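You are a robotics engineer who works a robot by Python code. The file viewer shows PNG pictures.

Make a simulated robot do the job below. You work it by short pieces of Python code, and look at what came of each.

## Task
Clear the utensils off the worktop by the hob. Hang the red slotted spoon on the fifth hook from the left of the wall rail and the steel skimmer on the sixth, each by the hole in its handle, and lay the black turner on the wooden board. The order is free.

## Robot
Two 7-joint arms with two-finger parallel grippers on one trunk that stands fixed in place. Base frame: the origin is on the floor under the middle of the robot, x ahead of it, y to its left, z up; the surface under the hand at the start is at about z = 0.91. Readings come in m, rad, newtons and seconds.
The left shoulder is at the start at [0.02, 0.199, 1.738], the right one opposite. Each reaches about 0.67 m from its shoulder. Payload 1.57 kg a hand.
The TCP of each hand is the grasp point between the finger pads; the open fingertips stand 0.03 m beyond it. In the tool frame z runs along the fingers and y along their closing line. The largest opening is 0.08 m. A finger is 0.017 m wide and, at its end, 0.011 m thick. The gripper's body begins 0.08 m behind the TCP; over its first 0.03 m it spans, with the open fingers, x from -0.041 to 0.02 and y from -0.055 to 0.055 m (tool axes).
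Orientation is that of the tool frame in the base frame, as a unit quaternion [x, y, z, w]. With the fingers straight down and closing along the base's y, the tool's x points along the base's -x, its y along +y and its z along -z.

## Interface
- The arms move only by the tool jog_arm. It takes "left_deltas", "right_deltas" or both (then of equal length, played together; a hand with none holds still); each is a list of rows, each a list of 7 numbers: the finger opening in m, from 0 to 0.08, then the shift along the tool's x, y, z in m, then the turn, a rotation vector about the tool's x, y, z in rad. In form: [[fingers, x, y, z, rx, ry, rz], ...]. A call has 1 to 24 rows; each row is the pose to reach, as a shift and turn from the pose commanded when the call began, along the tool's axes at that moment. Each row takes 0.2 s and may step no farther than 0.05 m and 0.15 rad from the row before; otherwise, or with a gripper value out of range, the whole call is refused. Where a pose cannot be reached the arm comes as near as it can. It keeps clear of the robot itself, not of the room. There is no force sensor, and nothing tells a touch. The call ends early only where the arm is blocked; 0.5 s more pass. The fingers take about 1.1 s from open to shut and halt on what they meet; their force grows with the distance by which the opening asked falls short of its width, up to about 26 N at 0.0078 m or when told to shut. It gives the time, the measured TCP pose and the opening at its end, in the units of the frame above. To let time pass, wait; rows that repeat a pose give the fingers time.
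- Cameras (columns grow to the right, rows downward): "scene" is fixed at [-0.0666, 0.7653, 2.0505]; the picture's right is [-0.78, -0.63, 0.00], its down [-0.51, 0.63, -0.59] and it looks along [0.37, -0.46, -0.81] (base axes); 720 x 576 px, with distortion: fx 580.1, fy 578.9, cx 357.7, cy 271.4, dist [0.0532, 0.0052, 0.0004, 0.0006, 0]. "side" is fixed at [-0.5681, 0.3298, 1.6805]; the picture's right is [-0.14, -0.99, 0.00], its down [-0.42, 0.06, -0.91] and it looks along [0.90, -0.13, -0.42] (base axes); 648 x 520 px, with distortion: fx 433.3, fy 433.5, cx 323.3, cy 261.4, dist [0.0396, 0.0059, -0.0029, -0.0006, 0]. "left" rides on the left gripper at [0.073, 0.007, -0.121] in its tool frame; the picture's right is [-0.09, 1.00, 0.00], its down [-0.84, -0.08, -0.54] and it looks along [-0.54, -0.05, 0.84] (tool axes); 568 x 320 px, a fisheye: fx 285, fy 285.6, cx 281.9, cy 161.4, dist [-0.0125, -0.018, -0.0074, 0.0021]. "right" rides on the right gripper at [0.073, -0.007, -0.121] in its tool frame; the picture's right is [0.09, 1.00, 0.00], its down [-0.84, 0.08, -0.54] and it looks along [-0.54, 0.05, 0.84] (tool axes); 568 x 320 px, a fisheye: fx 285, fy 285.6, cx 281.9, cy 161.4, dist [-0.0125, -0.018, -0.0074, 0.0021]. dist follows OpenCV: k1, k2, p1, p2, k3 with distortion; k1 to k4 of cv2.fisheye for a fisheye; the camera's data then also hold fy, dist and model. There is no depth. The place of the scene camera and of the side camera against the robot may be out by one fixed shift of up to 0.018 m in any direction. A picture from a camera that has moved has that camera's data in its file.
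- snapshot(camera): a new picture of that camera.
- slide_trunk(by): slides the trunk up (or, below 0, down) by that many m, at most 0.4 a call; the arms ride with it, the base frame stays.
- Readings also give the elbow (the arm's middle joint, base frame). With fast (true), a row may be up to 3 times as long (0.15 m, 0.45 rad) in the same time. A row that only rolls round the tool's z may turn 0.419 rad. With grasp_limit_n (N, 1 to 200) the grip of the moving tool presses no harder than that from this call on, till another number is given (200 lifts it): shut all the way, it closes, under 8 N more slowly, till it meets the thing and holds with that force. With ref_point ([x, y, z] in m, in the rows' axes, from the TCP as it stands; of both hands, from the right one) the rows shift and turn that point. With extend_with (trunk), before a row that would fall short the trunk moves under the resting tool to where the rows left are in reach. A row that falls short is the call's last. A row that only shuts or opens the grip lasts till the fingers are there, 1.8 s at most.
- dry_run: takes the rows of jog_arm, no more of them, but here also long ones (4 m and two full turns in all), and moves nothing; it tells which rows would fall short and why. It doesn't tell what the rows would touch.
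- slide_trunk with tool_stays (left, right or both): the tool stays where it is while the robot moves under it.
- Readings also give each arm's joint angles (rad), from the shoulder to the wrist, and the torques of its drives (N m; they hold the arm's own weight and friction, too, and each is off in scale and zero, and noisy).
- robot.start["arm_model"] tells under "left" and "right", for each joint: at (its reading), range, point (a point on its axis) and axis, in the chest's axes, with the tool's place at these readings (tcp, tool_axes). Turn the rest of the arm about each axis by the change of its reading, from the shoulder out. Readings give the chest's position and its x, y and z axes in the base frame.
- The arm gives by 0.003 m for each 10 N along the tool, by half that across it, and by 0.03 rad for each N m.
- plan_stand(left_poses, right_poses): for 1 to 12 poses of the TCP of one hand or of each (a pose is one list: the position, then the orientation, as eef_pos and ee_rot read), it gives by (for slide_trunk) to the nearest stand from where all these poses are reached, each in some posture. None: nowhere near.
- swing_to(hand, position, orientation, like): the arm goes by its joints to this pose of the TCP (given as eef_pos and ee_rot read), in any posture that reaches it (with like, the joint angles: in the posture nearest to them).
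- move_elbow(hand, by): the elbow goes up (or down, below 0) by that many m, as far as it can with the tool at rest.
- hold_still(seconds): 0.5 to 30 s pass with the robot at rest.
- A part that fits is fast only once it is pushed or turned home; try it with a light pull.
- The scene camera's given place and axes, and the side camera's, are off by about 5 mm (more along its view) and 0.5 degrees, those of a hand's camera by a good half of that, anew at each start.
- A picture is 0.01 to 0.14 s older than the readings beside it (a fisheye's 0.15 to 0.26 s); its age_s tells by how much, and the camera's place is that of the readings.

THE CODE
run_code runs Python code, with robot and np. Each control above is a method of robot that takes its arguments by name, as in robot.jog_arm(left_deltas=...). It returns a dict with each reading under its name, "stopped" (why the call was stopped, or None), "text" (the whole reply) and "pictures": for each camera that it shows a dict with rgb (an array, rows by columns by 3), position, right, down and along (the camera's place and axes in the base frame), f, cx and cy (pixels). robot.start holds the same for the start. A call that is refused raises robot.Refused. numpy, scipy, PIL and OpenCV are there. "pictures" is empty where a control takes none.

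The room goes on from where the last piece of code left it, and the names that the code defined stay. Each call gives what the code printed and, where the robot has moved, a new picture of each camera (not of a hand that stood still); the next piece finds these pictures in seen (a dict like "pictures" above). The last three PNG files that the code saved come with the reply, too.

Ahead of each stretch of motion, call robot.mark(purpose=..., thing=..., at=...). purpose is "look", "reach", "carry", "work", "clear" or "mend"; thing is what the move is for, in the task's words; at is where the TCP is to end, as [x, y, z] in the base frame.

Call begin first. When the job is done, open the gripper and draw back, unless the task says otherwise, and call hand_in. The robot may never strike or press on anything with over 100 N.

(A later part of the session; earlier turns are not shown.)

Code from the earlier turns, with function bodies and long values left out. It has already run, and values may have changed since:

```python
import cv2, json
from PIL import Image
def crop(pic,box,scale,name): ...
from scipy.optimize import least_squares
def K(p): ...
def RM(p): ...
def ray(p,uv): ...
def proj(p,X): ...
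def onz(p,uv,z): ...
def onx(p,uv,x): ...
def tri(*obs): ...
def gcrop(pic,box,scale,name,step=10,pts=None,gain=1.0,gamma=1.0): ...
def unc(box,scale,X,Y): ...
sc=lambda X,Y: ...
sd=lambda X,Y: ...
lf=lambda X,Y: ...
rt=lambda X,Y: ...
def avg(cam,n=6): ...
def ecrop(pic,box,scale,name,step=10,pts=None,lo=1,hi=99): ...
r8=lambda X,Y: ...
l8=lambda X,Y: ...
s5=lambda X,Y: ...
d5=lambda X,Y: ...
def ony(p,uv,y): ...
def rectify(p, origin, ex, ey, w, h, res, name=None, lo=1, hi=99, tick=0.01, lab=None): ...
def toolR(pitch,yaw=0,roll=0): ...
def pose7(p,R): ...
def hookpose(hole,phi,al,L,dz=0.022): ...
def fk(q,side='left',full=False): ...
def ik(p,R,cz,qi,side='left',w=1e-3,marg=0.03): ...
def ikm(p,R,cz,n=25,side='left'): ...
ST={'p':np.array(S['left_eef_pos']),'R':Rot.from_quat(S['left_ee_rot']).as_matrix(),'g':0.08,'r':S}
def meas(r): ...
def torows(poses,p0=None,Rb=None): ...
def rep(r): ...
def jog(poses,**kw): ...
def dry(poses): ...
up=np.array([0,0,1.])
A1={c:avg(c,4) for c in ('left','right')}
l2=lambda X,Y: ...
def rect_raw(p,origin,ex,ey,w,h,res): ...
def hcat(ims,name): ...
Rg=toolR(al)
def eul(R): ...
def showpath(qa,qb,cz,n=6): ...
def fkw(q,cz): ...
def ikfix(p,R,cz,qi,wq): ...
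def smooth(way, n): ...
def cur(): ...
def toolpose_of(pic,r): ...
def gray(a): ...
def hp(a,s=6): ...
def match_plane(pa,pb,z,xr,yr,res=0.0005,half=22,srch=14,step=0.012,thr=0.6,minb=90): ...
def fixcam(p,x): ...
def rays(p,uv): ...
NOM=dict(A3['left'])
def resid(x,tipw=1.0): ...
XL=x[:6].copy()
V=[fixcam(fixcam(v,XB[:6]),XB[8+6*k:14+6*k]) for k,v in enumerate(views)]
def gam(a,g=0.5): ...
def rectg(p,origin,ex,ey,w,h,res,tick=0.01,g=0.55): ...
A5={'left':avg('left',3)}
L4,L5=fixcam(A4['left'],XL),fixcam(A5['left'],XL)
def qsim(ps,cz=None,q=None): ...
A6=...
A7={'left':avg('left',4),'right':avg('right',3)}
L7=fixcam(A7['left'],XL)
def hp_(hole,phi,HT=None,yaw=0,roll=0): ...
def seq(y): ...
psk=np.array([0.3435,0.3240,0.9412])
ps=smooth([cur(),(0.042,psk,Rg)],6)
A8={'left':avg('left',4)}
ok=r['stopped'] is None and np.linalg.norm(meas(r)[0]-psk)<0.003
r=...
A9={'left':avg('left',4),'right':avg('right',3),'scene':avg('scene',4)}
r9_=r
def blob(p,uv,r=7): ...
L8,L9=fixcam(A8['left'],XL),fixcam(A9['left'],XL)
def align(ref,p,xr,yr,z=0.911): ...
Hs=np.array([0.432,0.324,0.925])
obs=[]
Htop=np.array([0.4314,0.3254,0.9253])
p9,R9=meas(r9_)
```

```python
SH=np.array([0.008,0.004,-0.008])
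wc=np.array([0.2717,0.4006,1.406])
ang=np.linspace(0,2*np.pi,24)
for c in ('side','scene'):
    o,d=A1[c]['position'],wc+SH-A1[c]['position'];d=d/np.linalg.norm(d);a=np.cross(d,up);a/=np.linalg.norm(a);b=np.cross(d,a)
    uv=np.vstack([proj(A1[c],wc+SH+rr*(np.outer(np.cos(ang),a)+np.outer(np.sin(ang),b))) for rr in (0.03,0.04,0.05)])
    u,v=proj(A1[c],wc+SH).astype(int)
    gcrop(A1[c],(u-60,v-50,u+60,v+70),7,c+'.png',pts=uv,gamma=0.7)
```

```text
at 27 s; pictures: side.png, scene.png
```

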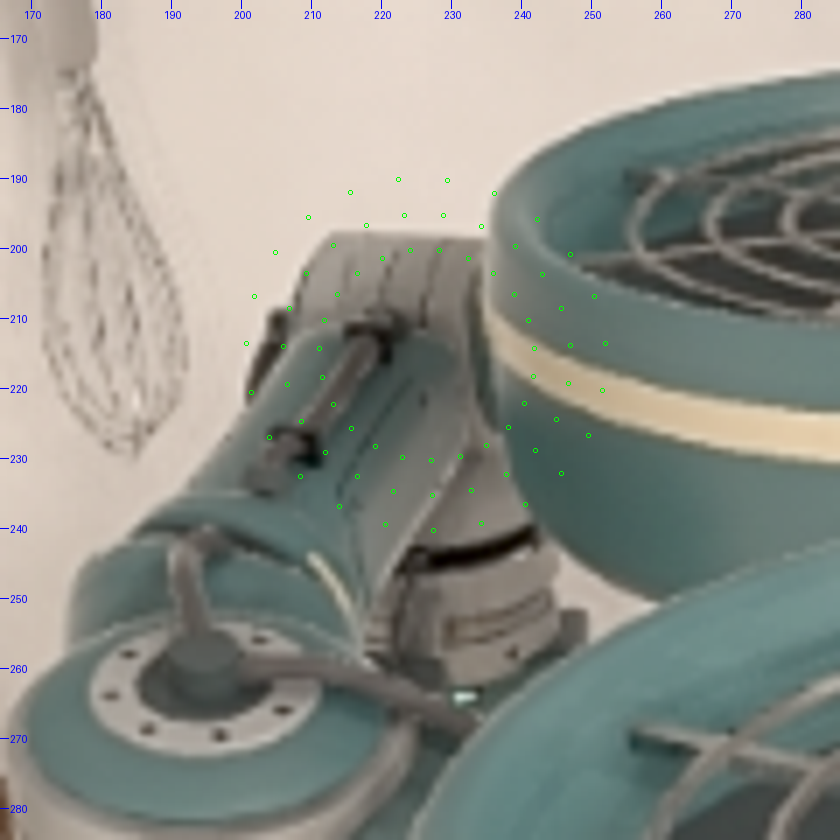

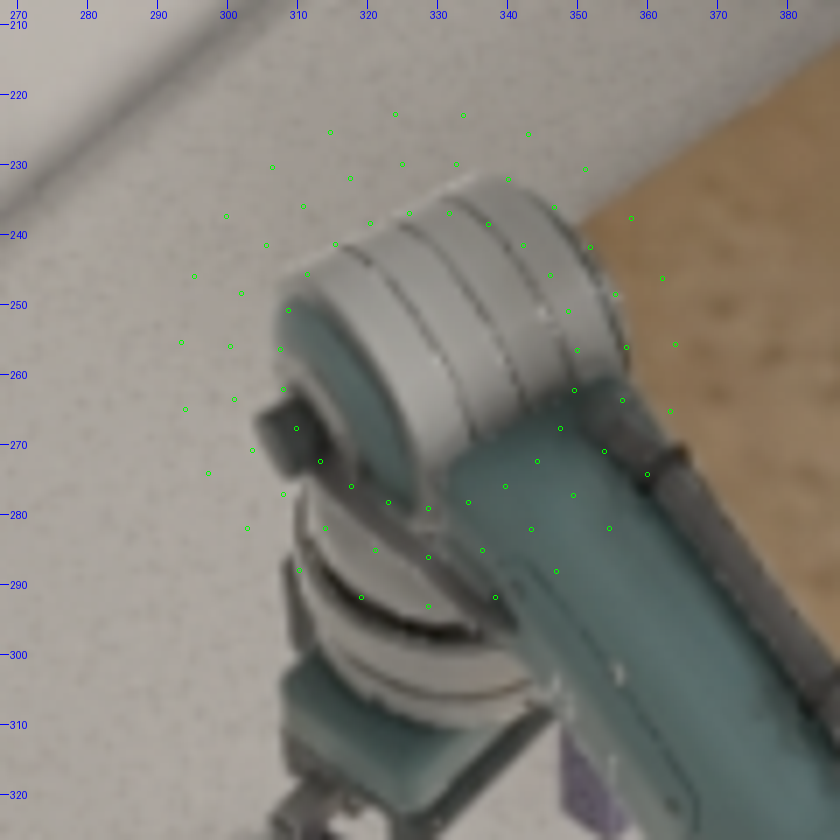

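```python
HT=np.array([-0.0836,0.0006,0.0302])
def hpose(hole,pitch,g=0.0,yaw=0,roll=0):
    R=toolR(pitch,yaw,roll); return (g,np.array(hole)-R@HT,R)
PIT=31.5;SL=0.275
gA,pA,RA=hpose((0.572,0.252,1.533),PIT)
pA0=pA-SL*up
way=[cur(),(0,psk+0.035*up,Rg),(0,psk+[0.025,-0.01,0.10],toolR(14)),(0,pA0,RA)]
ps=smooth(way,20);Q=qsim(ps)
def bowl(p,R): return p+R@np.array([0.235,0,-0.012])
print('bowl z',np.array([bowl(p,R)[2] for g,p,R in ps]).round(3))
later=[hpose((0.617,0.252,1.559),PIT),hpose((0.62,0.252,1.54),PIT)]+[hpose((0.625,0.252,1.526),a) for a in (50,65,80,95)]
r=dry(ps[1::2]+[(g,p-SL*up,R) for g,p,R in later])
if 'every row' in r['text']:
    robot.mark(purpose="carry",thing="steel skimmer",at=[float(v) for v in pA])
    r=jog(ps)
    B0={'left':avg('left',3)}
    print(blob(B0['left'],(293,230)))
```

```text
max joint speed [0.34 0.15 0.08 0.22 0.11 0.21 0.1 ] end [ 1.17  0.59 -0.51  1.53  0.78 -1.83  0.41] err 0.0
bowl z [0.923 0.936 0.95  0.964 0.976 0.988 1.    1.013 1.026 1.039 1.051 1.063 1.075 1.085 1.095 1.103 1.111 1.118 1.123 1.128]
every row is in reach
t 31.0 stopped None p [0.4853 0.2509 1.2408] eul(roll,-pitch,yaw) [  0.   -31.69   0.  ] gap 0.0199 cz 1.3374
   q [1.169, 0.586, -0.511, 1.534, 0.775, -1.833, 0.41] tau [8.98, 1.97, 3.63, 1.9, -0.18, 0.64, -0.05] elbow [0.2206, 0.3216, 1.2771]
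   cmd-meas [-0.3602  0.5    -0.7311] mm [0.   0.19 0.  ] deg
(array([291.608 , 224.0378]), np.float64(10.25), np.float64(4.125))
at 31 s; pictures: scene, left, side
```

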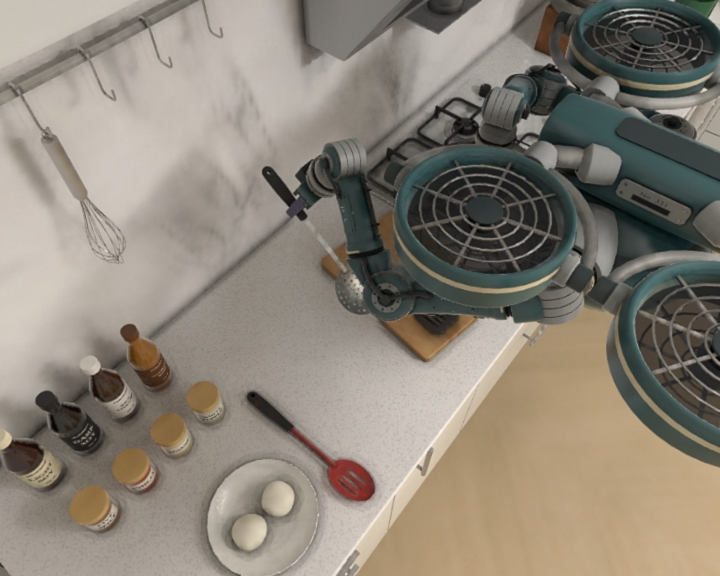

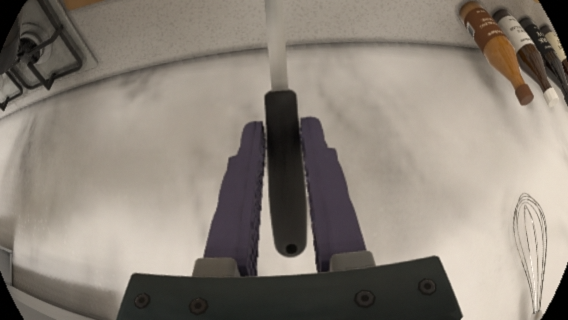

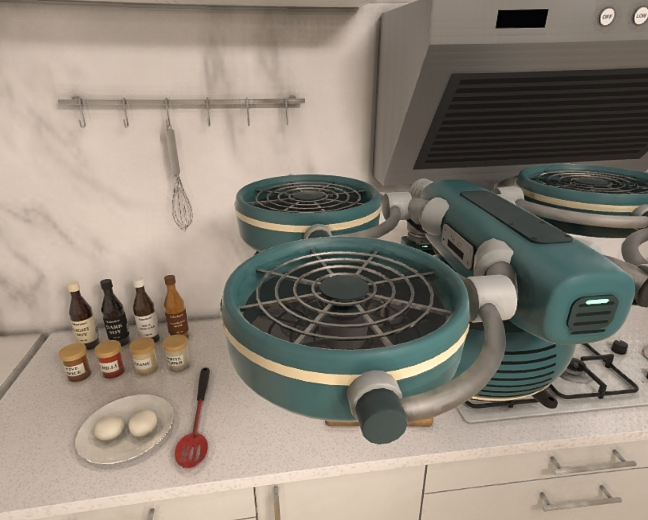

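```python
rB0=ST['r']
B1={'left':avg('left',3),'scene':avg('scene',4),'right':avg('right',3)}
print(blob(B0['left'],(291,248)),blob(B1['left'],(291,248)),blob(seen['left'],(291,248)))
hcat([Image.fromarray(gam(a['left']['rgb'],0.6)).crop((230,70,340,280)).resize((550,1050),Image.BICUBIC) for a in (A9,B1)],'a.png')
pB,RB=meas(rB0)
im=rectg(B1['scene'],(0.24,0.251+SH[1],1.32),(1,0,0),(0,0,-1),0.38,0.30,0.0003,tick=0.02);im.save('b.png')
gcrop(B1['right'],(380,100,568,320),5,'c.png',gamma=0.6)
```

```text
(array([290.9346, 248.2301]), np.float64(8.875), np.float64(8.0)) (array([290.9225, 248.2752]), np.float64(9.0), np.float64(7.875)) (array([290.9265, 248.257 ]), np.float64(9.125), np.float64(7.875))
at 31 s; pictures: a.png, b.png, c.png
```

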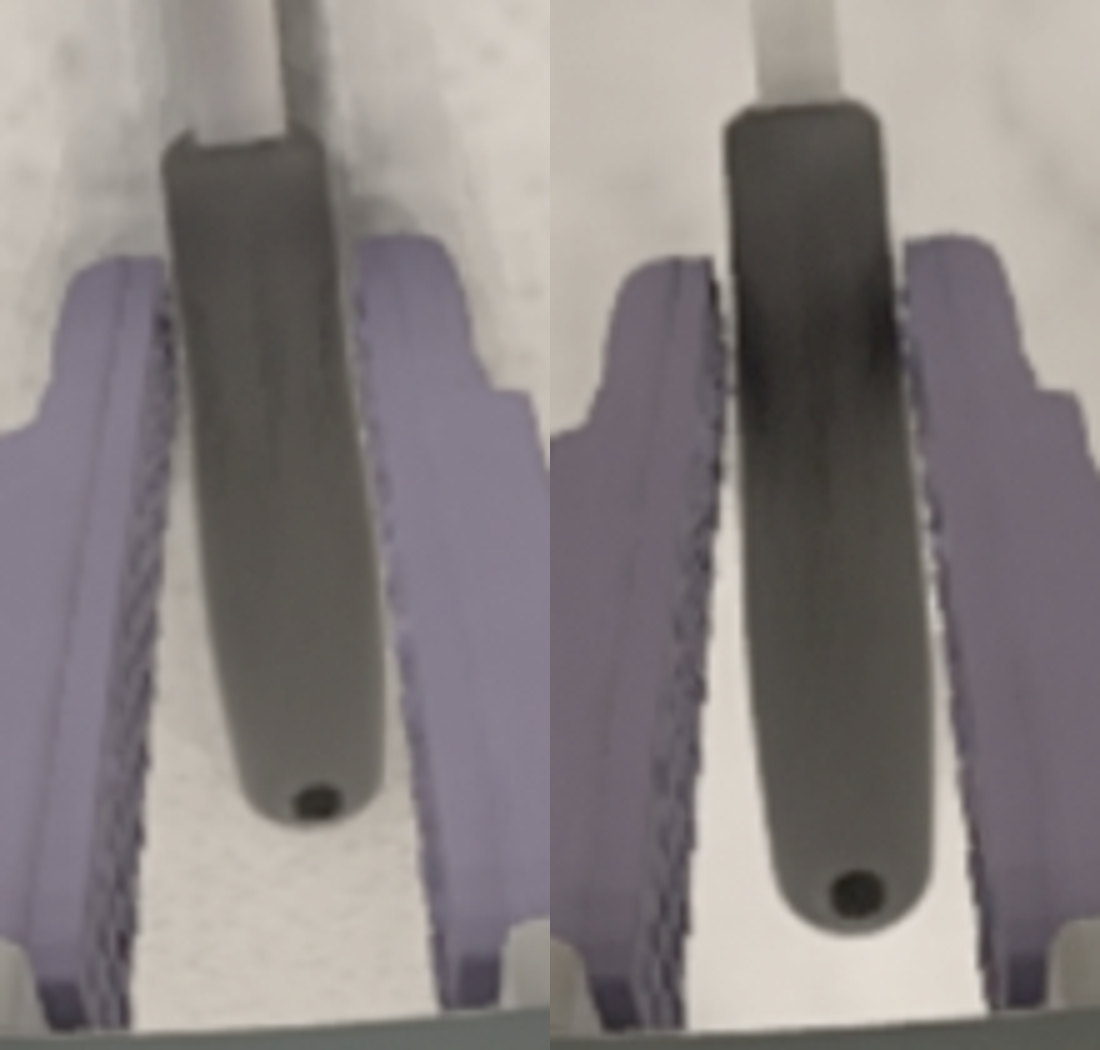

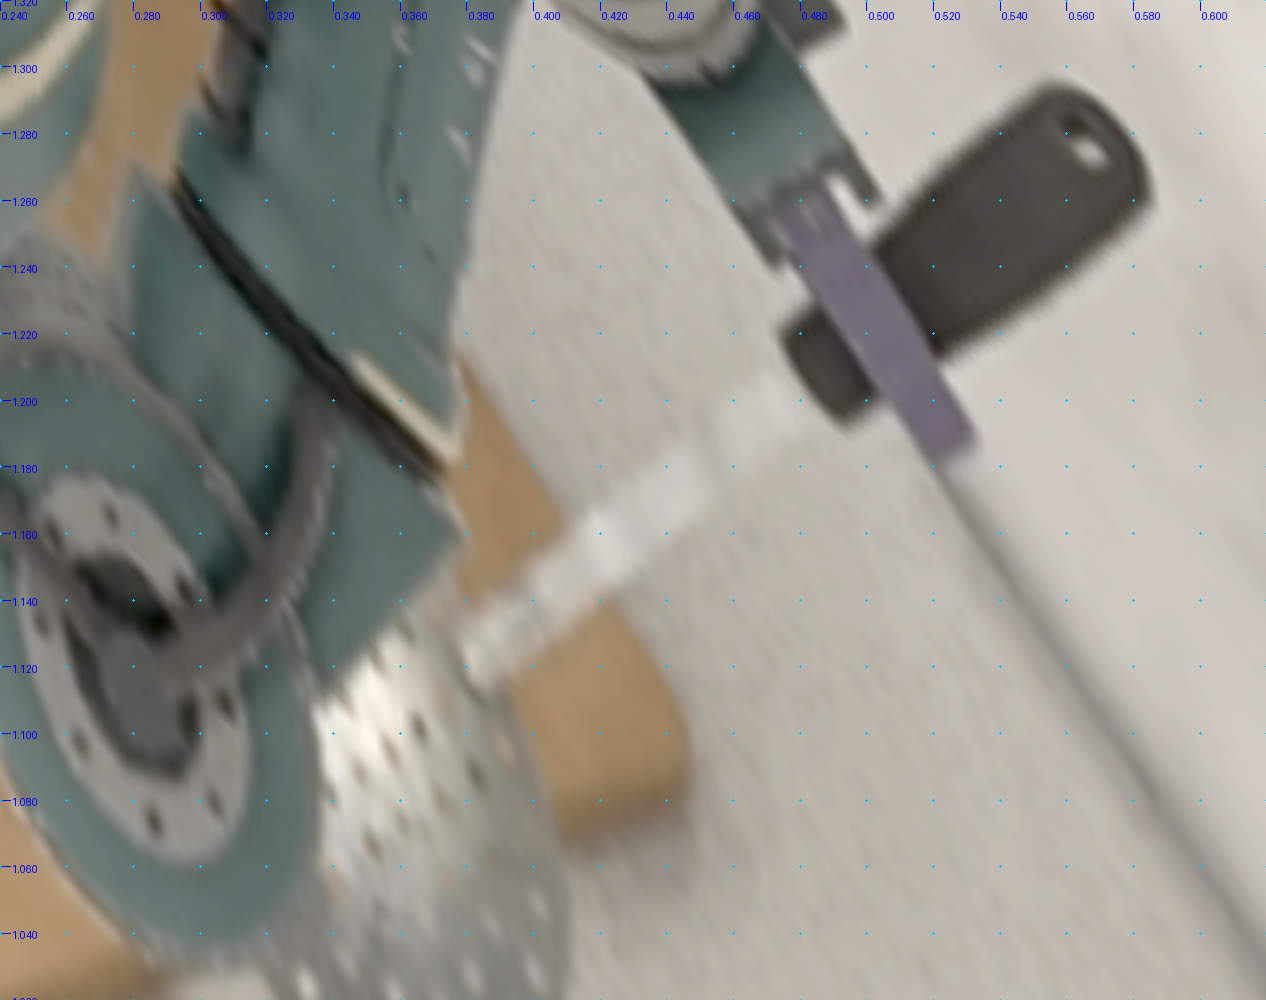

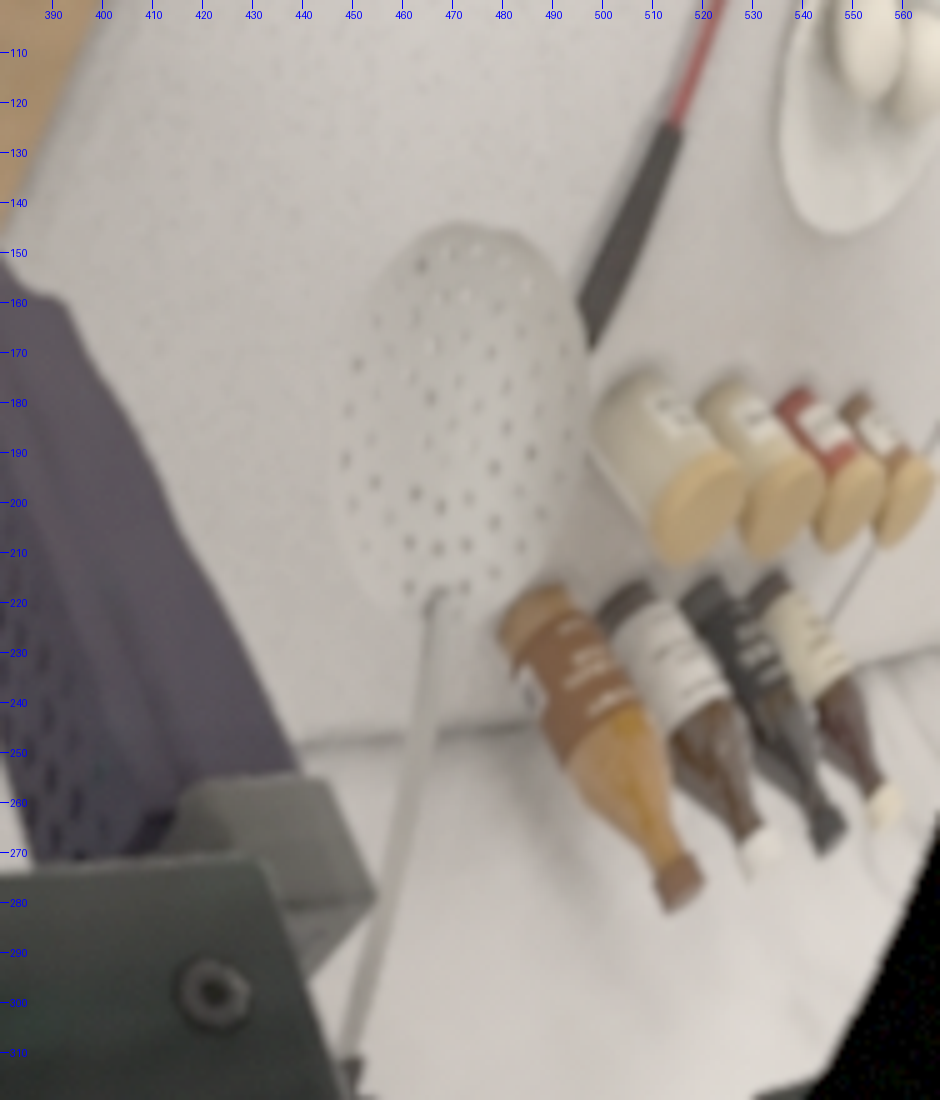

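```python
CT=fixcam(NOM,XL)
def tool_on_y(uv,y=0.0): return ony(CT,uv,y)
def edge_row(p,u0,u1,v0,v1):
    g=gray(p['rgb'])[v0:v1,u0:u1].mean(1);d=np.diff(g);i=np.argmin(d);w=np.clip(-d[max(i-2,0):i+3],0,None);return v0+max(i-2,0)+0.5+(w*np.arange(len(w))).sum()/w.sum()
print(edge_row(A9['left'],274,281,88,106),edge_row(B1['left'],277,285,80,100))
def ray2(uv):
    o,d=ray(CT,uv);return o[[0,2]],d[[0,2]]/np.linalg.norm(d[[0,2]])
o,dh0=ray2((293.08,230.06));_,dh1=ray2((290.92,248.26))
_,dn0=ray2((278,edge_row(A9['left'],274,281,88,106)));_,dn1=ray2((281,edge_row(B1['left'],277,285,80,100)))
h0=o+dh0*0.2195
Nw=onz(L9,(278,edge_row(A9['left'],274,281,88,106)),0.920);n0=o+dn0*np.linalg.norm(Nw-L9['position'])
print('h0',h0,'n0',n0,np.linalg.norm(h0-n0))
for dl in (12,14,15,16,18):
    a=np.radians(dl);Rr=np.array([[np.cos(a),-np.sin(a)],[np.sin(a),np.cos(a)]])
    v=Rr@(h0-n0);t=np.linalg.solve(np.c_[dh1,-dn1],v);h1=o+t[0]*dh1
    c=np.linalg.solve(np.eye(2)-Rr,h1-Rr@h0);print(dl,'h1',h1,'pivot',c)
pB,RB=meas(rB0)
for nm,uv in (('hole',(268.5,174.5)),('junction',(344.5,268.5))): print(nm,ony(B1['scene'],uv,0.251+SH[1]))
print('junction by right cam',ony(B1['right'],(467,219),0.251),'neck',ony(B1['right'],(449.5,311),0.251),'tip',ony(B1['right'],(478,144.5),0.251))
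gcrop(B1['scene'],(250,155,370,315),6.5,'a.png',gamma=0.6)
gcrop(A7['right'],(420,0,520,180),6,'b.png',gamma=0.8)
gcrop(A6['left'],(480,0,568,140),7,'c.png',gamma=0.7)
```

```text
97.95663251491052 90.15764023210832
h0 [-0.0858  0.0308] n0 [0.024  0.0172] 0.1106178095773831
12 h1 [-0.0831  0.0105] pivot [0.0121 0.0334]
14 h1 [-0.0843  0.0115] pivot [-0.0065  0.0271]
15 h1 [-0.0849  0.012 ] pivot [-0.0137  0.0249]
16 h1 [-0.0853  0.0124] pivot [-0.0199  0.0232]
18 h1 [-0.0862  0.013 ] pivot [-0.0299  0.0207]
hole [0.5662 0.255  1.2697]
junction [0.3824 0.255  1.1269]
junction by right cam [0.3704 0.251  1.1309] neck [0.4743 0.251  1.2064] tip [0.286  0.251  1.0879]
at 31 s; pictures: a.png, b.png, c.png
```

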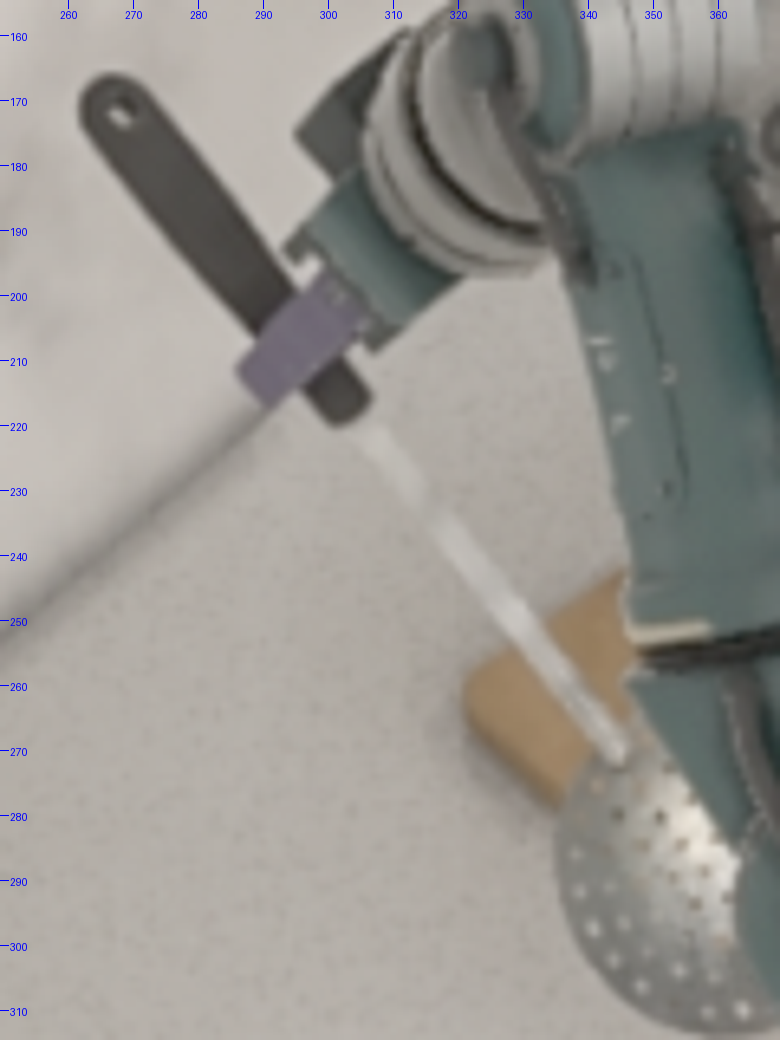

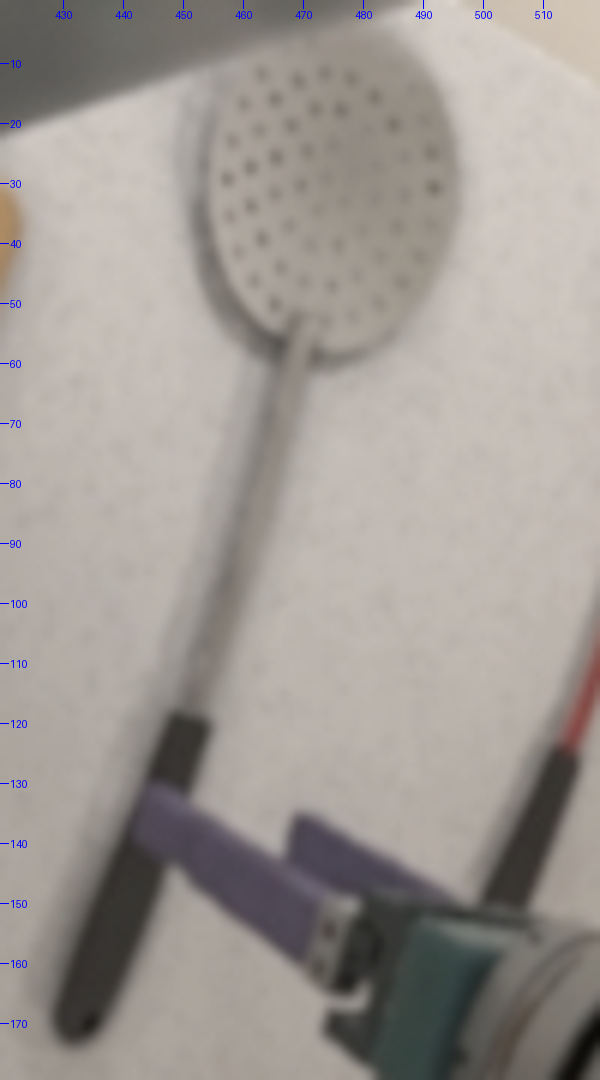

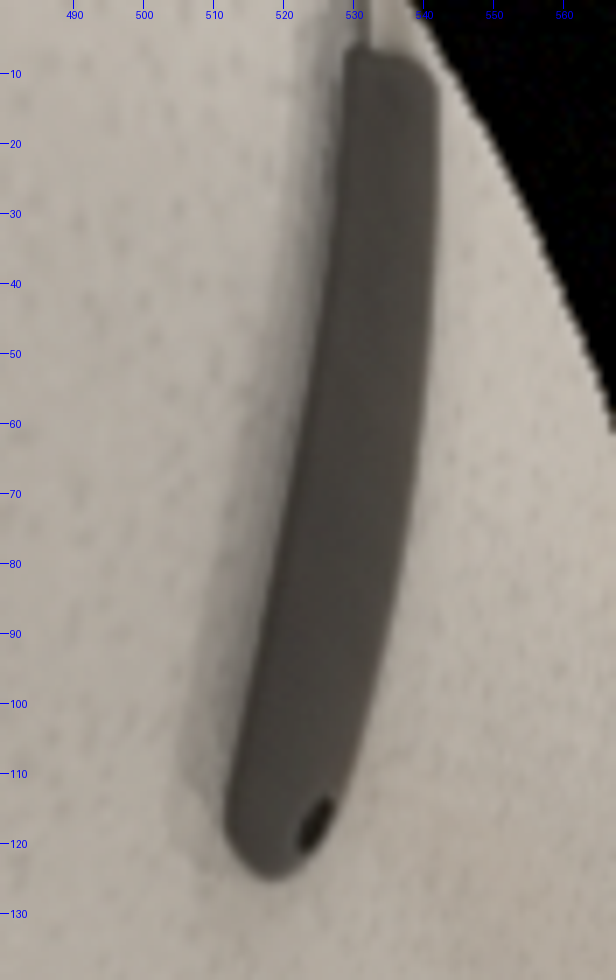

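```python
Rd=toolR(5);pd=np.array([0.378,0.305,0.9428])
way=[cur(),(0,np.array([0.40,0.297,1.04]),toolR(9)),(0,pd+0.035*up,Rd),(0,pd,Rd)]
ps=smooth(way[:3],18)+smooth(way[2:],6);Q=qsim(ps)
a=np.radians(14);bt=np.array([-0.005+0.24*np.cos(np.radians(10-14+2)),0,0.027-0.24*np.sin(np.radians(10-14-0))])
print('bowl tip z',np.array([(p+R@bt)[2] for g,p,R in ps]).round(3), (pB+RB@bt))
r=dry(ps)
if 'every row' in r['text']:
    robot.mark(purpose="mend",thing="steel skimmer",at=[float(v) for v in pd])
    r=jog(ps)
    C0={'left':avg('left',3)}
    print(blob(C0['left'],(292,238),9))
```

```text
max joint speed [0.23 0.08 0.04 0.13 0.06 0.15 0.06] end [ 0.55  0.67 -0.57  1.27  0.79 -1.44  0.23] err 0.0
bowl tip z [1.076 1.071 1.065 1.058 1.05  1.041 1.032 1.021 1.01  0.998 0.987 0.975 0.963 0.952 0.941 0.93  0.921 0.914 0.91  0.903 0.896 0.889 0.883 0.879] [0.3084 0.2509 1.0802]
every row is in reach
t 36.2 stopped None p [0.3766 0.3046 0.9438] eul(roll,-pitch,yaw) [-0.11 -4.81  0.  ] gap 0.0202 cz 1.3374
   q [0.545, 0.661, -0.559, 1.272, 0.787, -1.443, 0.222] tau [7.39, 3.78, 3.28, 2.01, 0.01, 0.26, -0.14] elbow [0.1429, 0.3332, 1.1791]
   cmd-meas [ 1.4  0.4 -1. ] mm [ 0.11 -0.19  0.  ] deg
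(array([292.4418, 237.3145]), np.float64(9.375), np.float64(7.25))
at 36 s; pictures: scene, left, side
```

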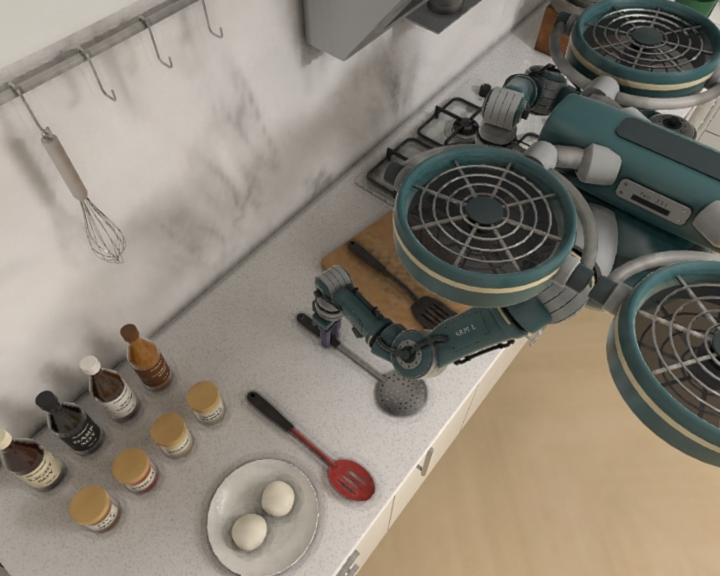

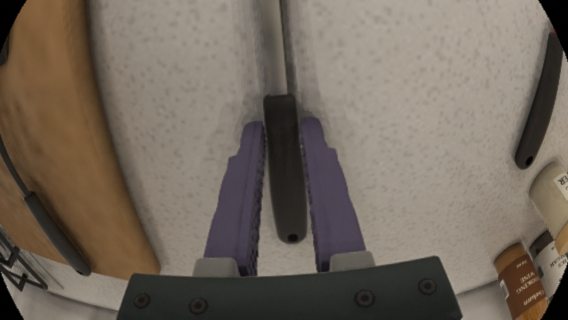

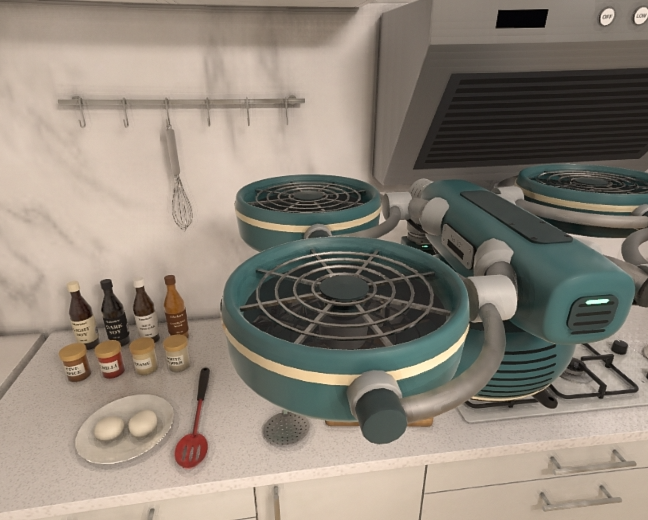

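```python
r=jog([(0.042,pd,Rd)])
C1={'left':avg('left',4)};rC1=r
LC1=fixcam(C1['left'],XL)
b=blob(C1['left'],(292,237),7);print(b,onz(LC1,b[0],0.9253))
er=edge_row(C1['left'],275,283,86,106);print(er,onz(LC1,(279,er),0.920))
LC1a=align(L8,LC1,(0.26,0.58),(0.2,0.46));print(onz(LC1a,b[0],0.9253),onz(LC1a,(279,er),0.920))
hcat([rectg(LC1,(0.48,0.34,0.919),(0,-1,0),(-1,0,0),0.07,0.20,0.0002),Image.fromarray(gam(C1['left']['rgb'],0.6)).crop((220,50,350,250)).resize((650,1000),Image.BICUBIC)],'a.png')
```

```text
t 37.2 stopped None p [0.3768 0.3045 0.9439] eul(roll,-pitch,yaw) [-0.11 -4.81  0.  ] gap 0.042 cz 1.3374
   q [0.545, 0.661, -0.559, 1.272, 0.787, -1.443, 0.222] tau [6.56, 4.47, 3.01, 2.05, 0.0, 0.09, -0.06] elbow [0.1429, 0.3332, 1.1791]
   cmd-meas [ 1.2  0.5 -1.1] mm [ 0.11 -0.19  0.  ] deg
(array([292.7963, 236.2742]), np.float64(8.75), np.float64(7.0)) [0.4648 0.3037 0.9253]
94.01436781609195 [0.3538 0.3043 0.92  ]
95 [ 1.43 -1.13 -1.21  1.12 -0.89 -0.11] 3.11
[0.4633 0.3051 0.9253] [0.3522 0.3058 0.92  ]
at 37 s; pictures: scene, left, side, a.png
```

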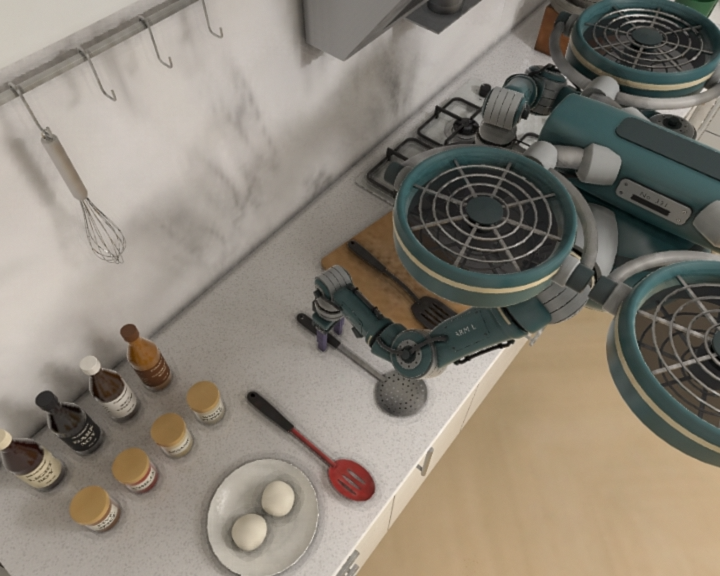

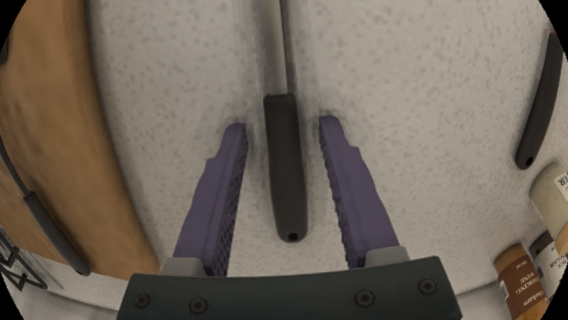

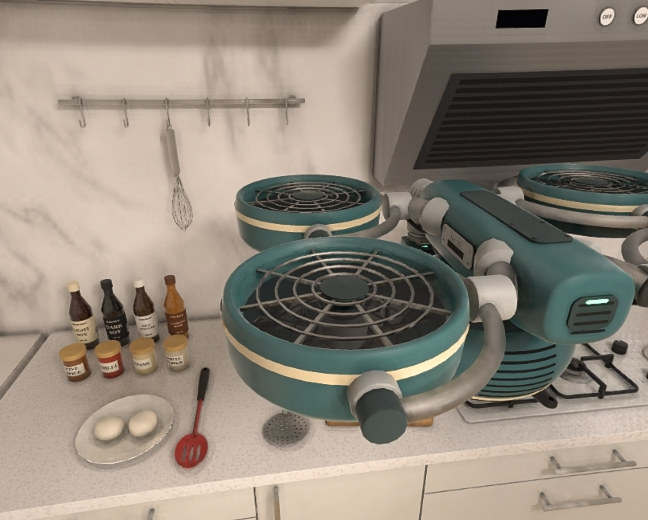

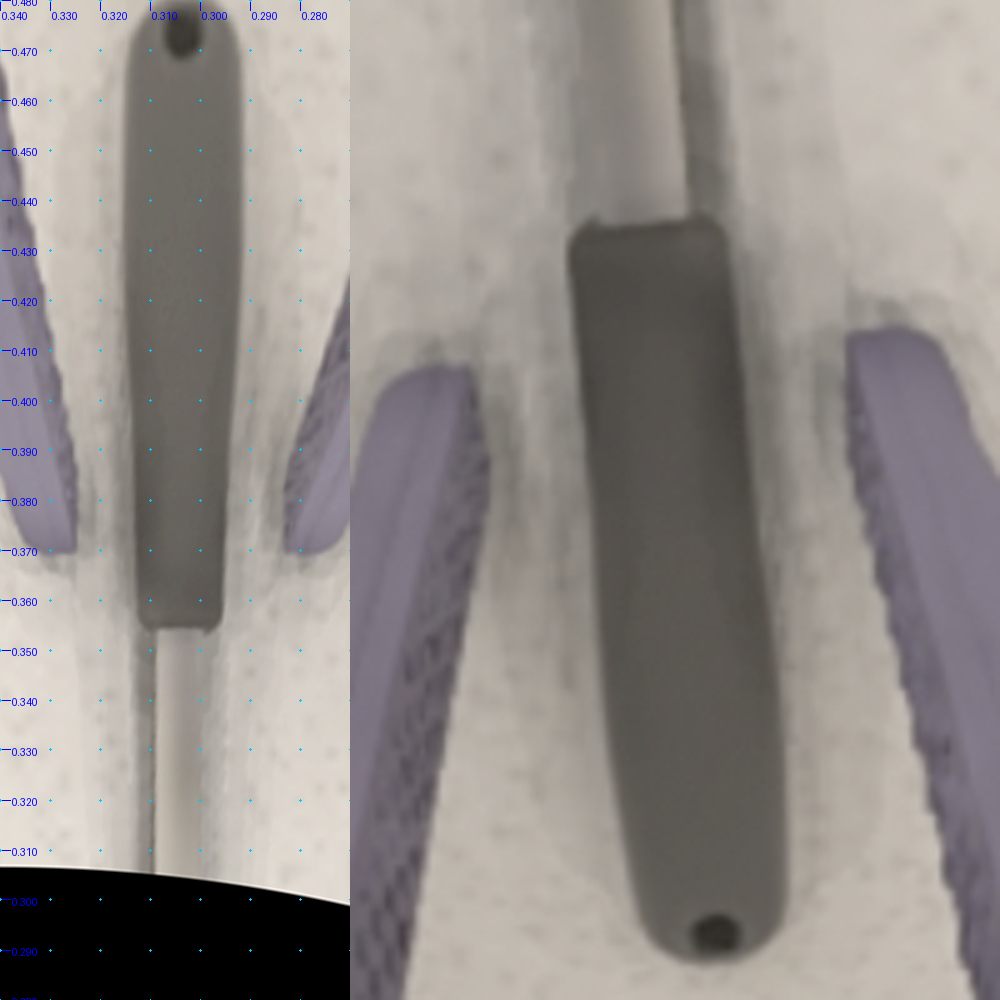

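```python
Rs=toolR(13);pk=np.array([0.337,0.3046,0.939])
ps=smooth([cur(),(0.042,np.array([0.36,0.3048,0.947]),toolR(8.5)),(0.042,pk+[0.001,0,0.005],toolR(12.7)),(0.042,pk,Rs)],8);qsim(ps)
robot.mark(purpose="mend",thing="steel skimmer",at=[float(v) for v in pk])
r=jog(ps)
C2={'left':avg('left',4)};rC2=r
LC2=fixcam(C2['left'],XL)
er=edge_row(C2['left'],280,287,140,165);print(er,onz(LC2,(283,er),0.920))
b=blob(C2['left'],(295,246),7);print(b,onz(LC2,b[0],0.9253))
Image.fromarray(gam(C2['left']['rgb'],0.6)).crop((220,80,350,280)).resize((650,1000),Image.BICUBIC).save('a.png')
```

```text
max joint speed [0.32 0.16 0.09 0.36 0.05 0.15 0.16] end [ 0.22  0.83 -0.46  1.67  0.75 -1.29  0.4 ] err 0.0
t 39.1 stopped None p [0.338  0.3047 0.9414] eul(roll,-pitch,yaw) [  0.12 -12.74  -0.01] gap 0.042 cz 1.3375
   q [0.223, 0.833, -0.464, 1.667, 0.757, -1.304, 0.393] tau [4.6, 4.03, 2.52, 1.22, -0.12, 0.23, -0.09] elbow [0.0818, 0.368, 1.1764]
   cmd-meas [-1.  -0.1 -2.4] mm [-0.11 -0.26 -0.01] deg
147.75097531493947 [0.3514 0.3029 0.92  ]
(array([294.8906, 243.7903]), np.float64(7.875), np.float64(4.125)) [0.4592 0.3036 0.9253]
at 39 s; pictures: scene, left, side, a.png
```

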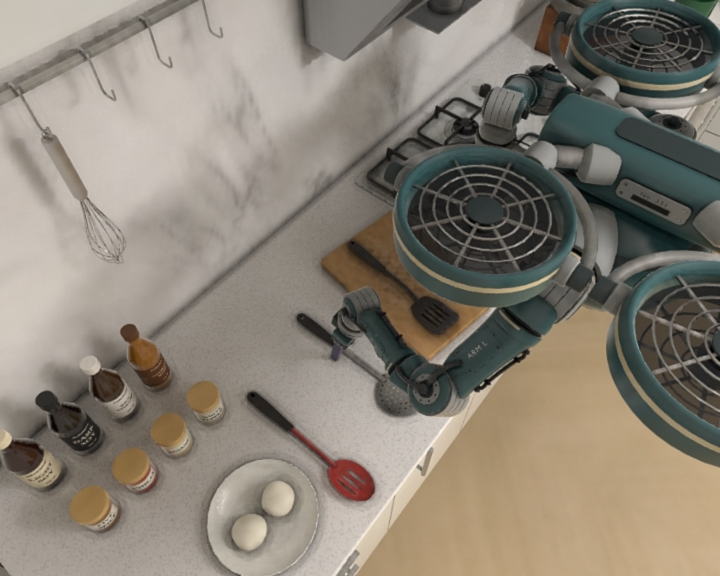

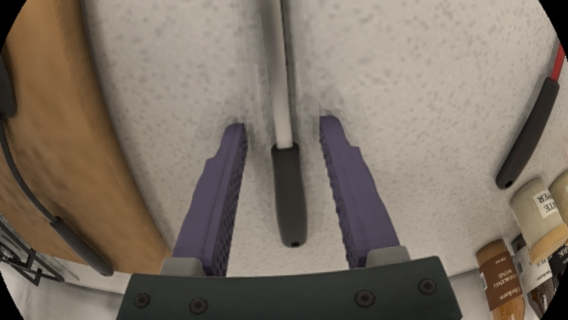

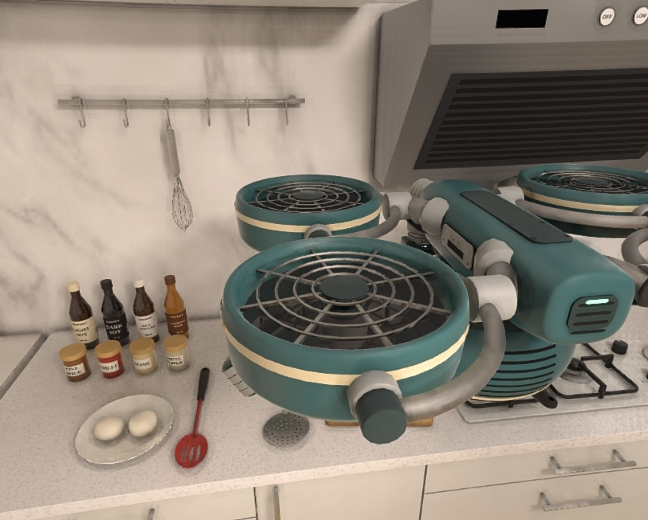

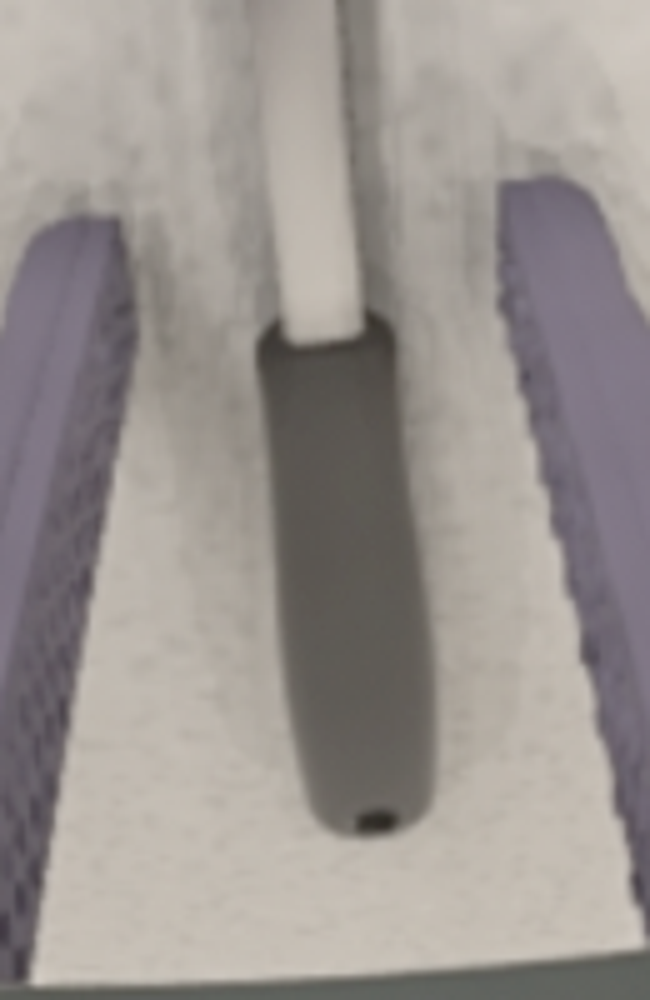

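```python
LC2a=align(L8,LC2,(0.26,0.58),(0.2,0.46))
print(onz(LC2a,(283,er),0.920),onz(LC2a,b[0],0.9253), tri((LC1a,(279,94.01)),(LC2a,(283.5,er))), tri((LC1a,(292.8,236.27)),(LC2a,b[0])))
def cam2tool(cam,X): return CT['position']+RM(CT)@(RM(cam).T@(np.array(X)-cam['position']))
print('shoulder in tool',cam2tool(LC2a,onz(LC2a,(283,er),0.920)),'hole',cam2tool(LC2a,onz(LC2a,b[0],0.9253)))
```

```text
119 [ 1.8   1.5  -3.23  1.65  0.78  0.84] 0.37
[0.3531 0.3047 0.92  ] [0.4637 0.3054 0.9253] (array([0.3514, 0.3055, 0.9218]), [0.0004, 0.0004]) (array([0.4622, 0.3053, 0.9261]), [0.0001, 0.0001])
shoulder in tool [-0.0112 -0.0006  0.0271] hole [-0.1202  0.0001  0.0463]
at 39 s; pictures: none, as the robot has not moved
```

```python
def camdiff(ref,p,xr=(0.26,0.58),yr=(0.2,0.46)):
    q=align(ref,p,xr,yr);print('   world shift of tips mm',((q['position']+RM(q)@(RM(CT).T@(np.array([0,0,0.026])-CT['position'])))-(p['position']+RM(p)@(RM(CT).T@(np.array([0,0,0.026])-CT['position']))))*1000,' tips at',q['position']+RM(q)@(RM(CT).T@(np.array([0.0085,0,0.026])-CT['position'])));return q
for nm,p in (('A9',L9),('L4',L4),('L5',L5),('C0',fixcam(C0['left'],XL)),('C1',LC1),('C2',LC2),('seen',fixcam(seen['left'],XL)),('new',fixcam(avg('left',3),XL))):
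    print(nm,p['age_s'],p['position']);camdiff(L8,p)
rs=robot.snapshot(camera='left');print(rs['text'],rs['taken'])
```

```text
A9 0.23 [0.248  0.3311 1.0464]
131 [ 0.25 -0.02  0.09 -0.26 -0.5  -0.83] 0.22
   world shift of tips mm [ 0.0972  0.1497 -0.0483]  tips at [0.3377 0.3248 0.9139]
L4 0.23 [0.237  0.4249 1.0471]
58 [-0.39 -0.8  -1.2   0.89  2.    0.95] 0.24
   world shift of tips mm [-1.5152  0.0811  0.2542]  tips at [0.3247 0.4188 0.9146]
L5 0.259 [0.237  0.4249 1.0471]
75 [-0.74 -0.59 -1.28  0.35  2.05  0.67] 0.25
   world shift of tips mm [-1.3762 -0.2796  0.5017]  tips at [0.3248 0.4184 0.9148]
C0 0.252 [0.2932 0.3101 1.0559]
81 [ 1.26 -0.83 -1.53  0.62 -1.62  1.3 ] 0.38
   world shift of tips mm [-1.5816  1.1623  0.6656]  tips at [0.3689 0.305  0.9165]
C1 0.247 [0.2933 0.31   1.056 ]
95 [ 1.43 -1.13 -1.21  1.12 -0.89 -0.11] 3.11
   world shift of tips mm [-1.6636  1.4411  0.1924]  tips at [0.369  0.3051 0.9161]
C2 0.238 [0.2391 0.3096 1.0416]
119 [ 1.8   1.5  -3.23  1.65  0.78  0.84] 0.37
   world shift of tips mm [-1.2861  1.9946  3.2124]  tips at [0.3337 0.3053 0.9168]
seen 0.238 [0.2391 0.3096 1.0416]
119 [ 1.81  1.5  -3.23  1.62  0.71  0.82] 0.36
   world shift of tips mm [-1.2798  1.991   3.2088]  tips at [0.3337 0.3053 0.9168]
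new 0.238 [0.2391 0.3096 1.0416]
119 [ 1.8   1.5  -3.22  1.6   0.78  0.84] 0.36
   world shift of tips mm [-1.2766  1.9913  3.2045]  tips at [0.3337 0.3053 0.9168]
taken
at 39 s; pictures: none, as the robot has not moved
```

```python
r=robot.hold_still(seconds=0.5);ST['r']=r;rep(r)
C3={'left':avg('left',3)};LC3=fixcam(C3['left'],XL);print(LC3['age_s'],LC3['position'])
LC3a=camdiff(L8,LC3)
er=edge_row(C3['left'],280,287,140,165);b=blob(C3['left'],(295,246),7);print(er,b)
print('shoulder in tool',cam2tool(LC3a,onz(LC3a,(283,er),0.920)),'hole',cam2tool(LC3a,onz(LC3a,b[0],0.9253)))
```

```text
t 39.6 stopped None p [0.338  0.3047 0.9414] eul(roll,-pitch,yaw) [  0.12 -12.63  -0.01] gap 0.042 cz 1.3374
   q [0.223, 0.833, -0.464, 1.665, 0.757, -1.304, 0.393] tau [4.47, 4.43, 2.84, 1.34, 0.01, 0.3, -0.08] elbow [0.0787, 0.3666, 1.1787]
   cmd-meas [-1.  -0.1 -2.4] mm [-0.11 -0.37 -0.01] deg
0.246 [0.2392 0.3096 1.0417]
117 [ 1.8  -1.09 -1.59  1.53  0.74  0.32] 0.27
   world shift of tips mm [-1.9138  2.1026  0.2224]  tips at [0.333  0.3054 0.9138]
152.160156343986 (array([294.6061, 247.1928]), np.float64(7.625), np.float64(4.125))
shoulder in tool [-0.0126 -0.0007  0.0244] hole [-0.1215 -0.0004  0.0434]
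at 40 s; pictures: scene, side
```

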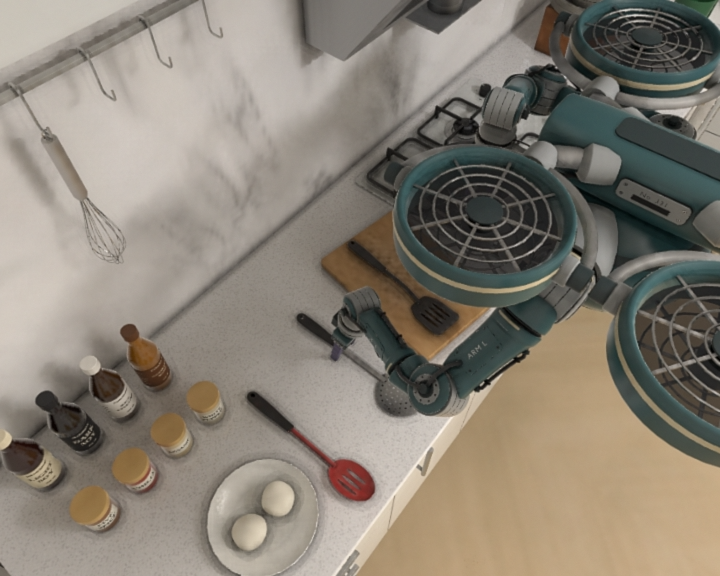

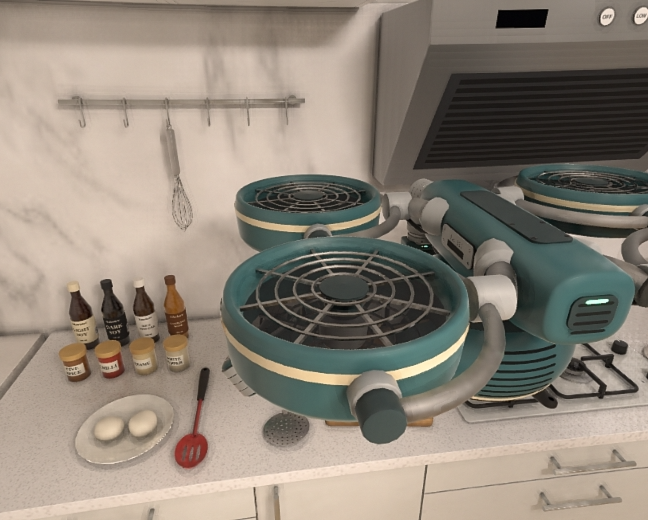

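```python
r=jog([(0.0,pk,Rs)])
C4={'left':avg('left',3)};rC4=r
Image.fromarray(gam(C4['left']['rgb'],0.6)).crop((230,80,340,280)).resize((550,1000),Image.BICUBIC).save('a.png')
HT=np.array([-0.1215,0.0,0.0434])
PIT=29.5
# trial of trunk heights for the hook
for czh in (1.585,1.60,1.615,1.63):
    sh=(1.3374-czh)*up
    later=[hpose((0.575,0.252,1.533),PIT),hpose((0.60,0.252,1.562),PIT),hpose((0.617,0.252,1.559),PIT),hpose((0.62,0.252,1.54),PIT)]+[hpose((0.625,0.252,1.526),a) for a in (50,65,80)]+[hpose((0.63,0.252,1.522),a) for a in (88,96)]
    r=robot.dry_run(left_deltas=torows([(0,pk+0.1*up,Rs)]+[(g,p+sh,R) for g,p,R in later]));print(czh,r['text'][:170])
```

```text
t 40.6 stopped None p [0.3364 0.3049 0.9416] eul(roll,-pitch,yaw) [  0.12 -12.74  -0.01] gap 0.0083 cz 1.3374
   q [0.218, 0.836, -0.463, 1.67, 0.757, -1.302, 0.396] tau [3.44, 4.96, 2.59, 0.91, -0.2, 0.17, -0.09] elbow [0.0813, 0.3697, 1.1759]
   cmd-meas [ 0.6 -0.3 -2.6] mm [-0.11 -0.26 -0.01] deg
1.585 every row is in reach
1.6 every row is in reach
1.615 every row is in reach
1.63 every row is in reach
at 41 s; pictures: scene, left, side, a.png
```

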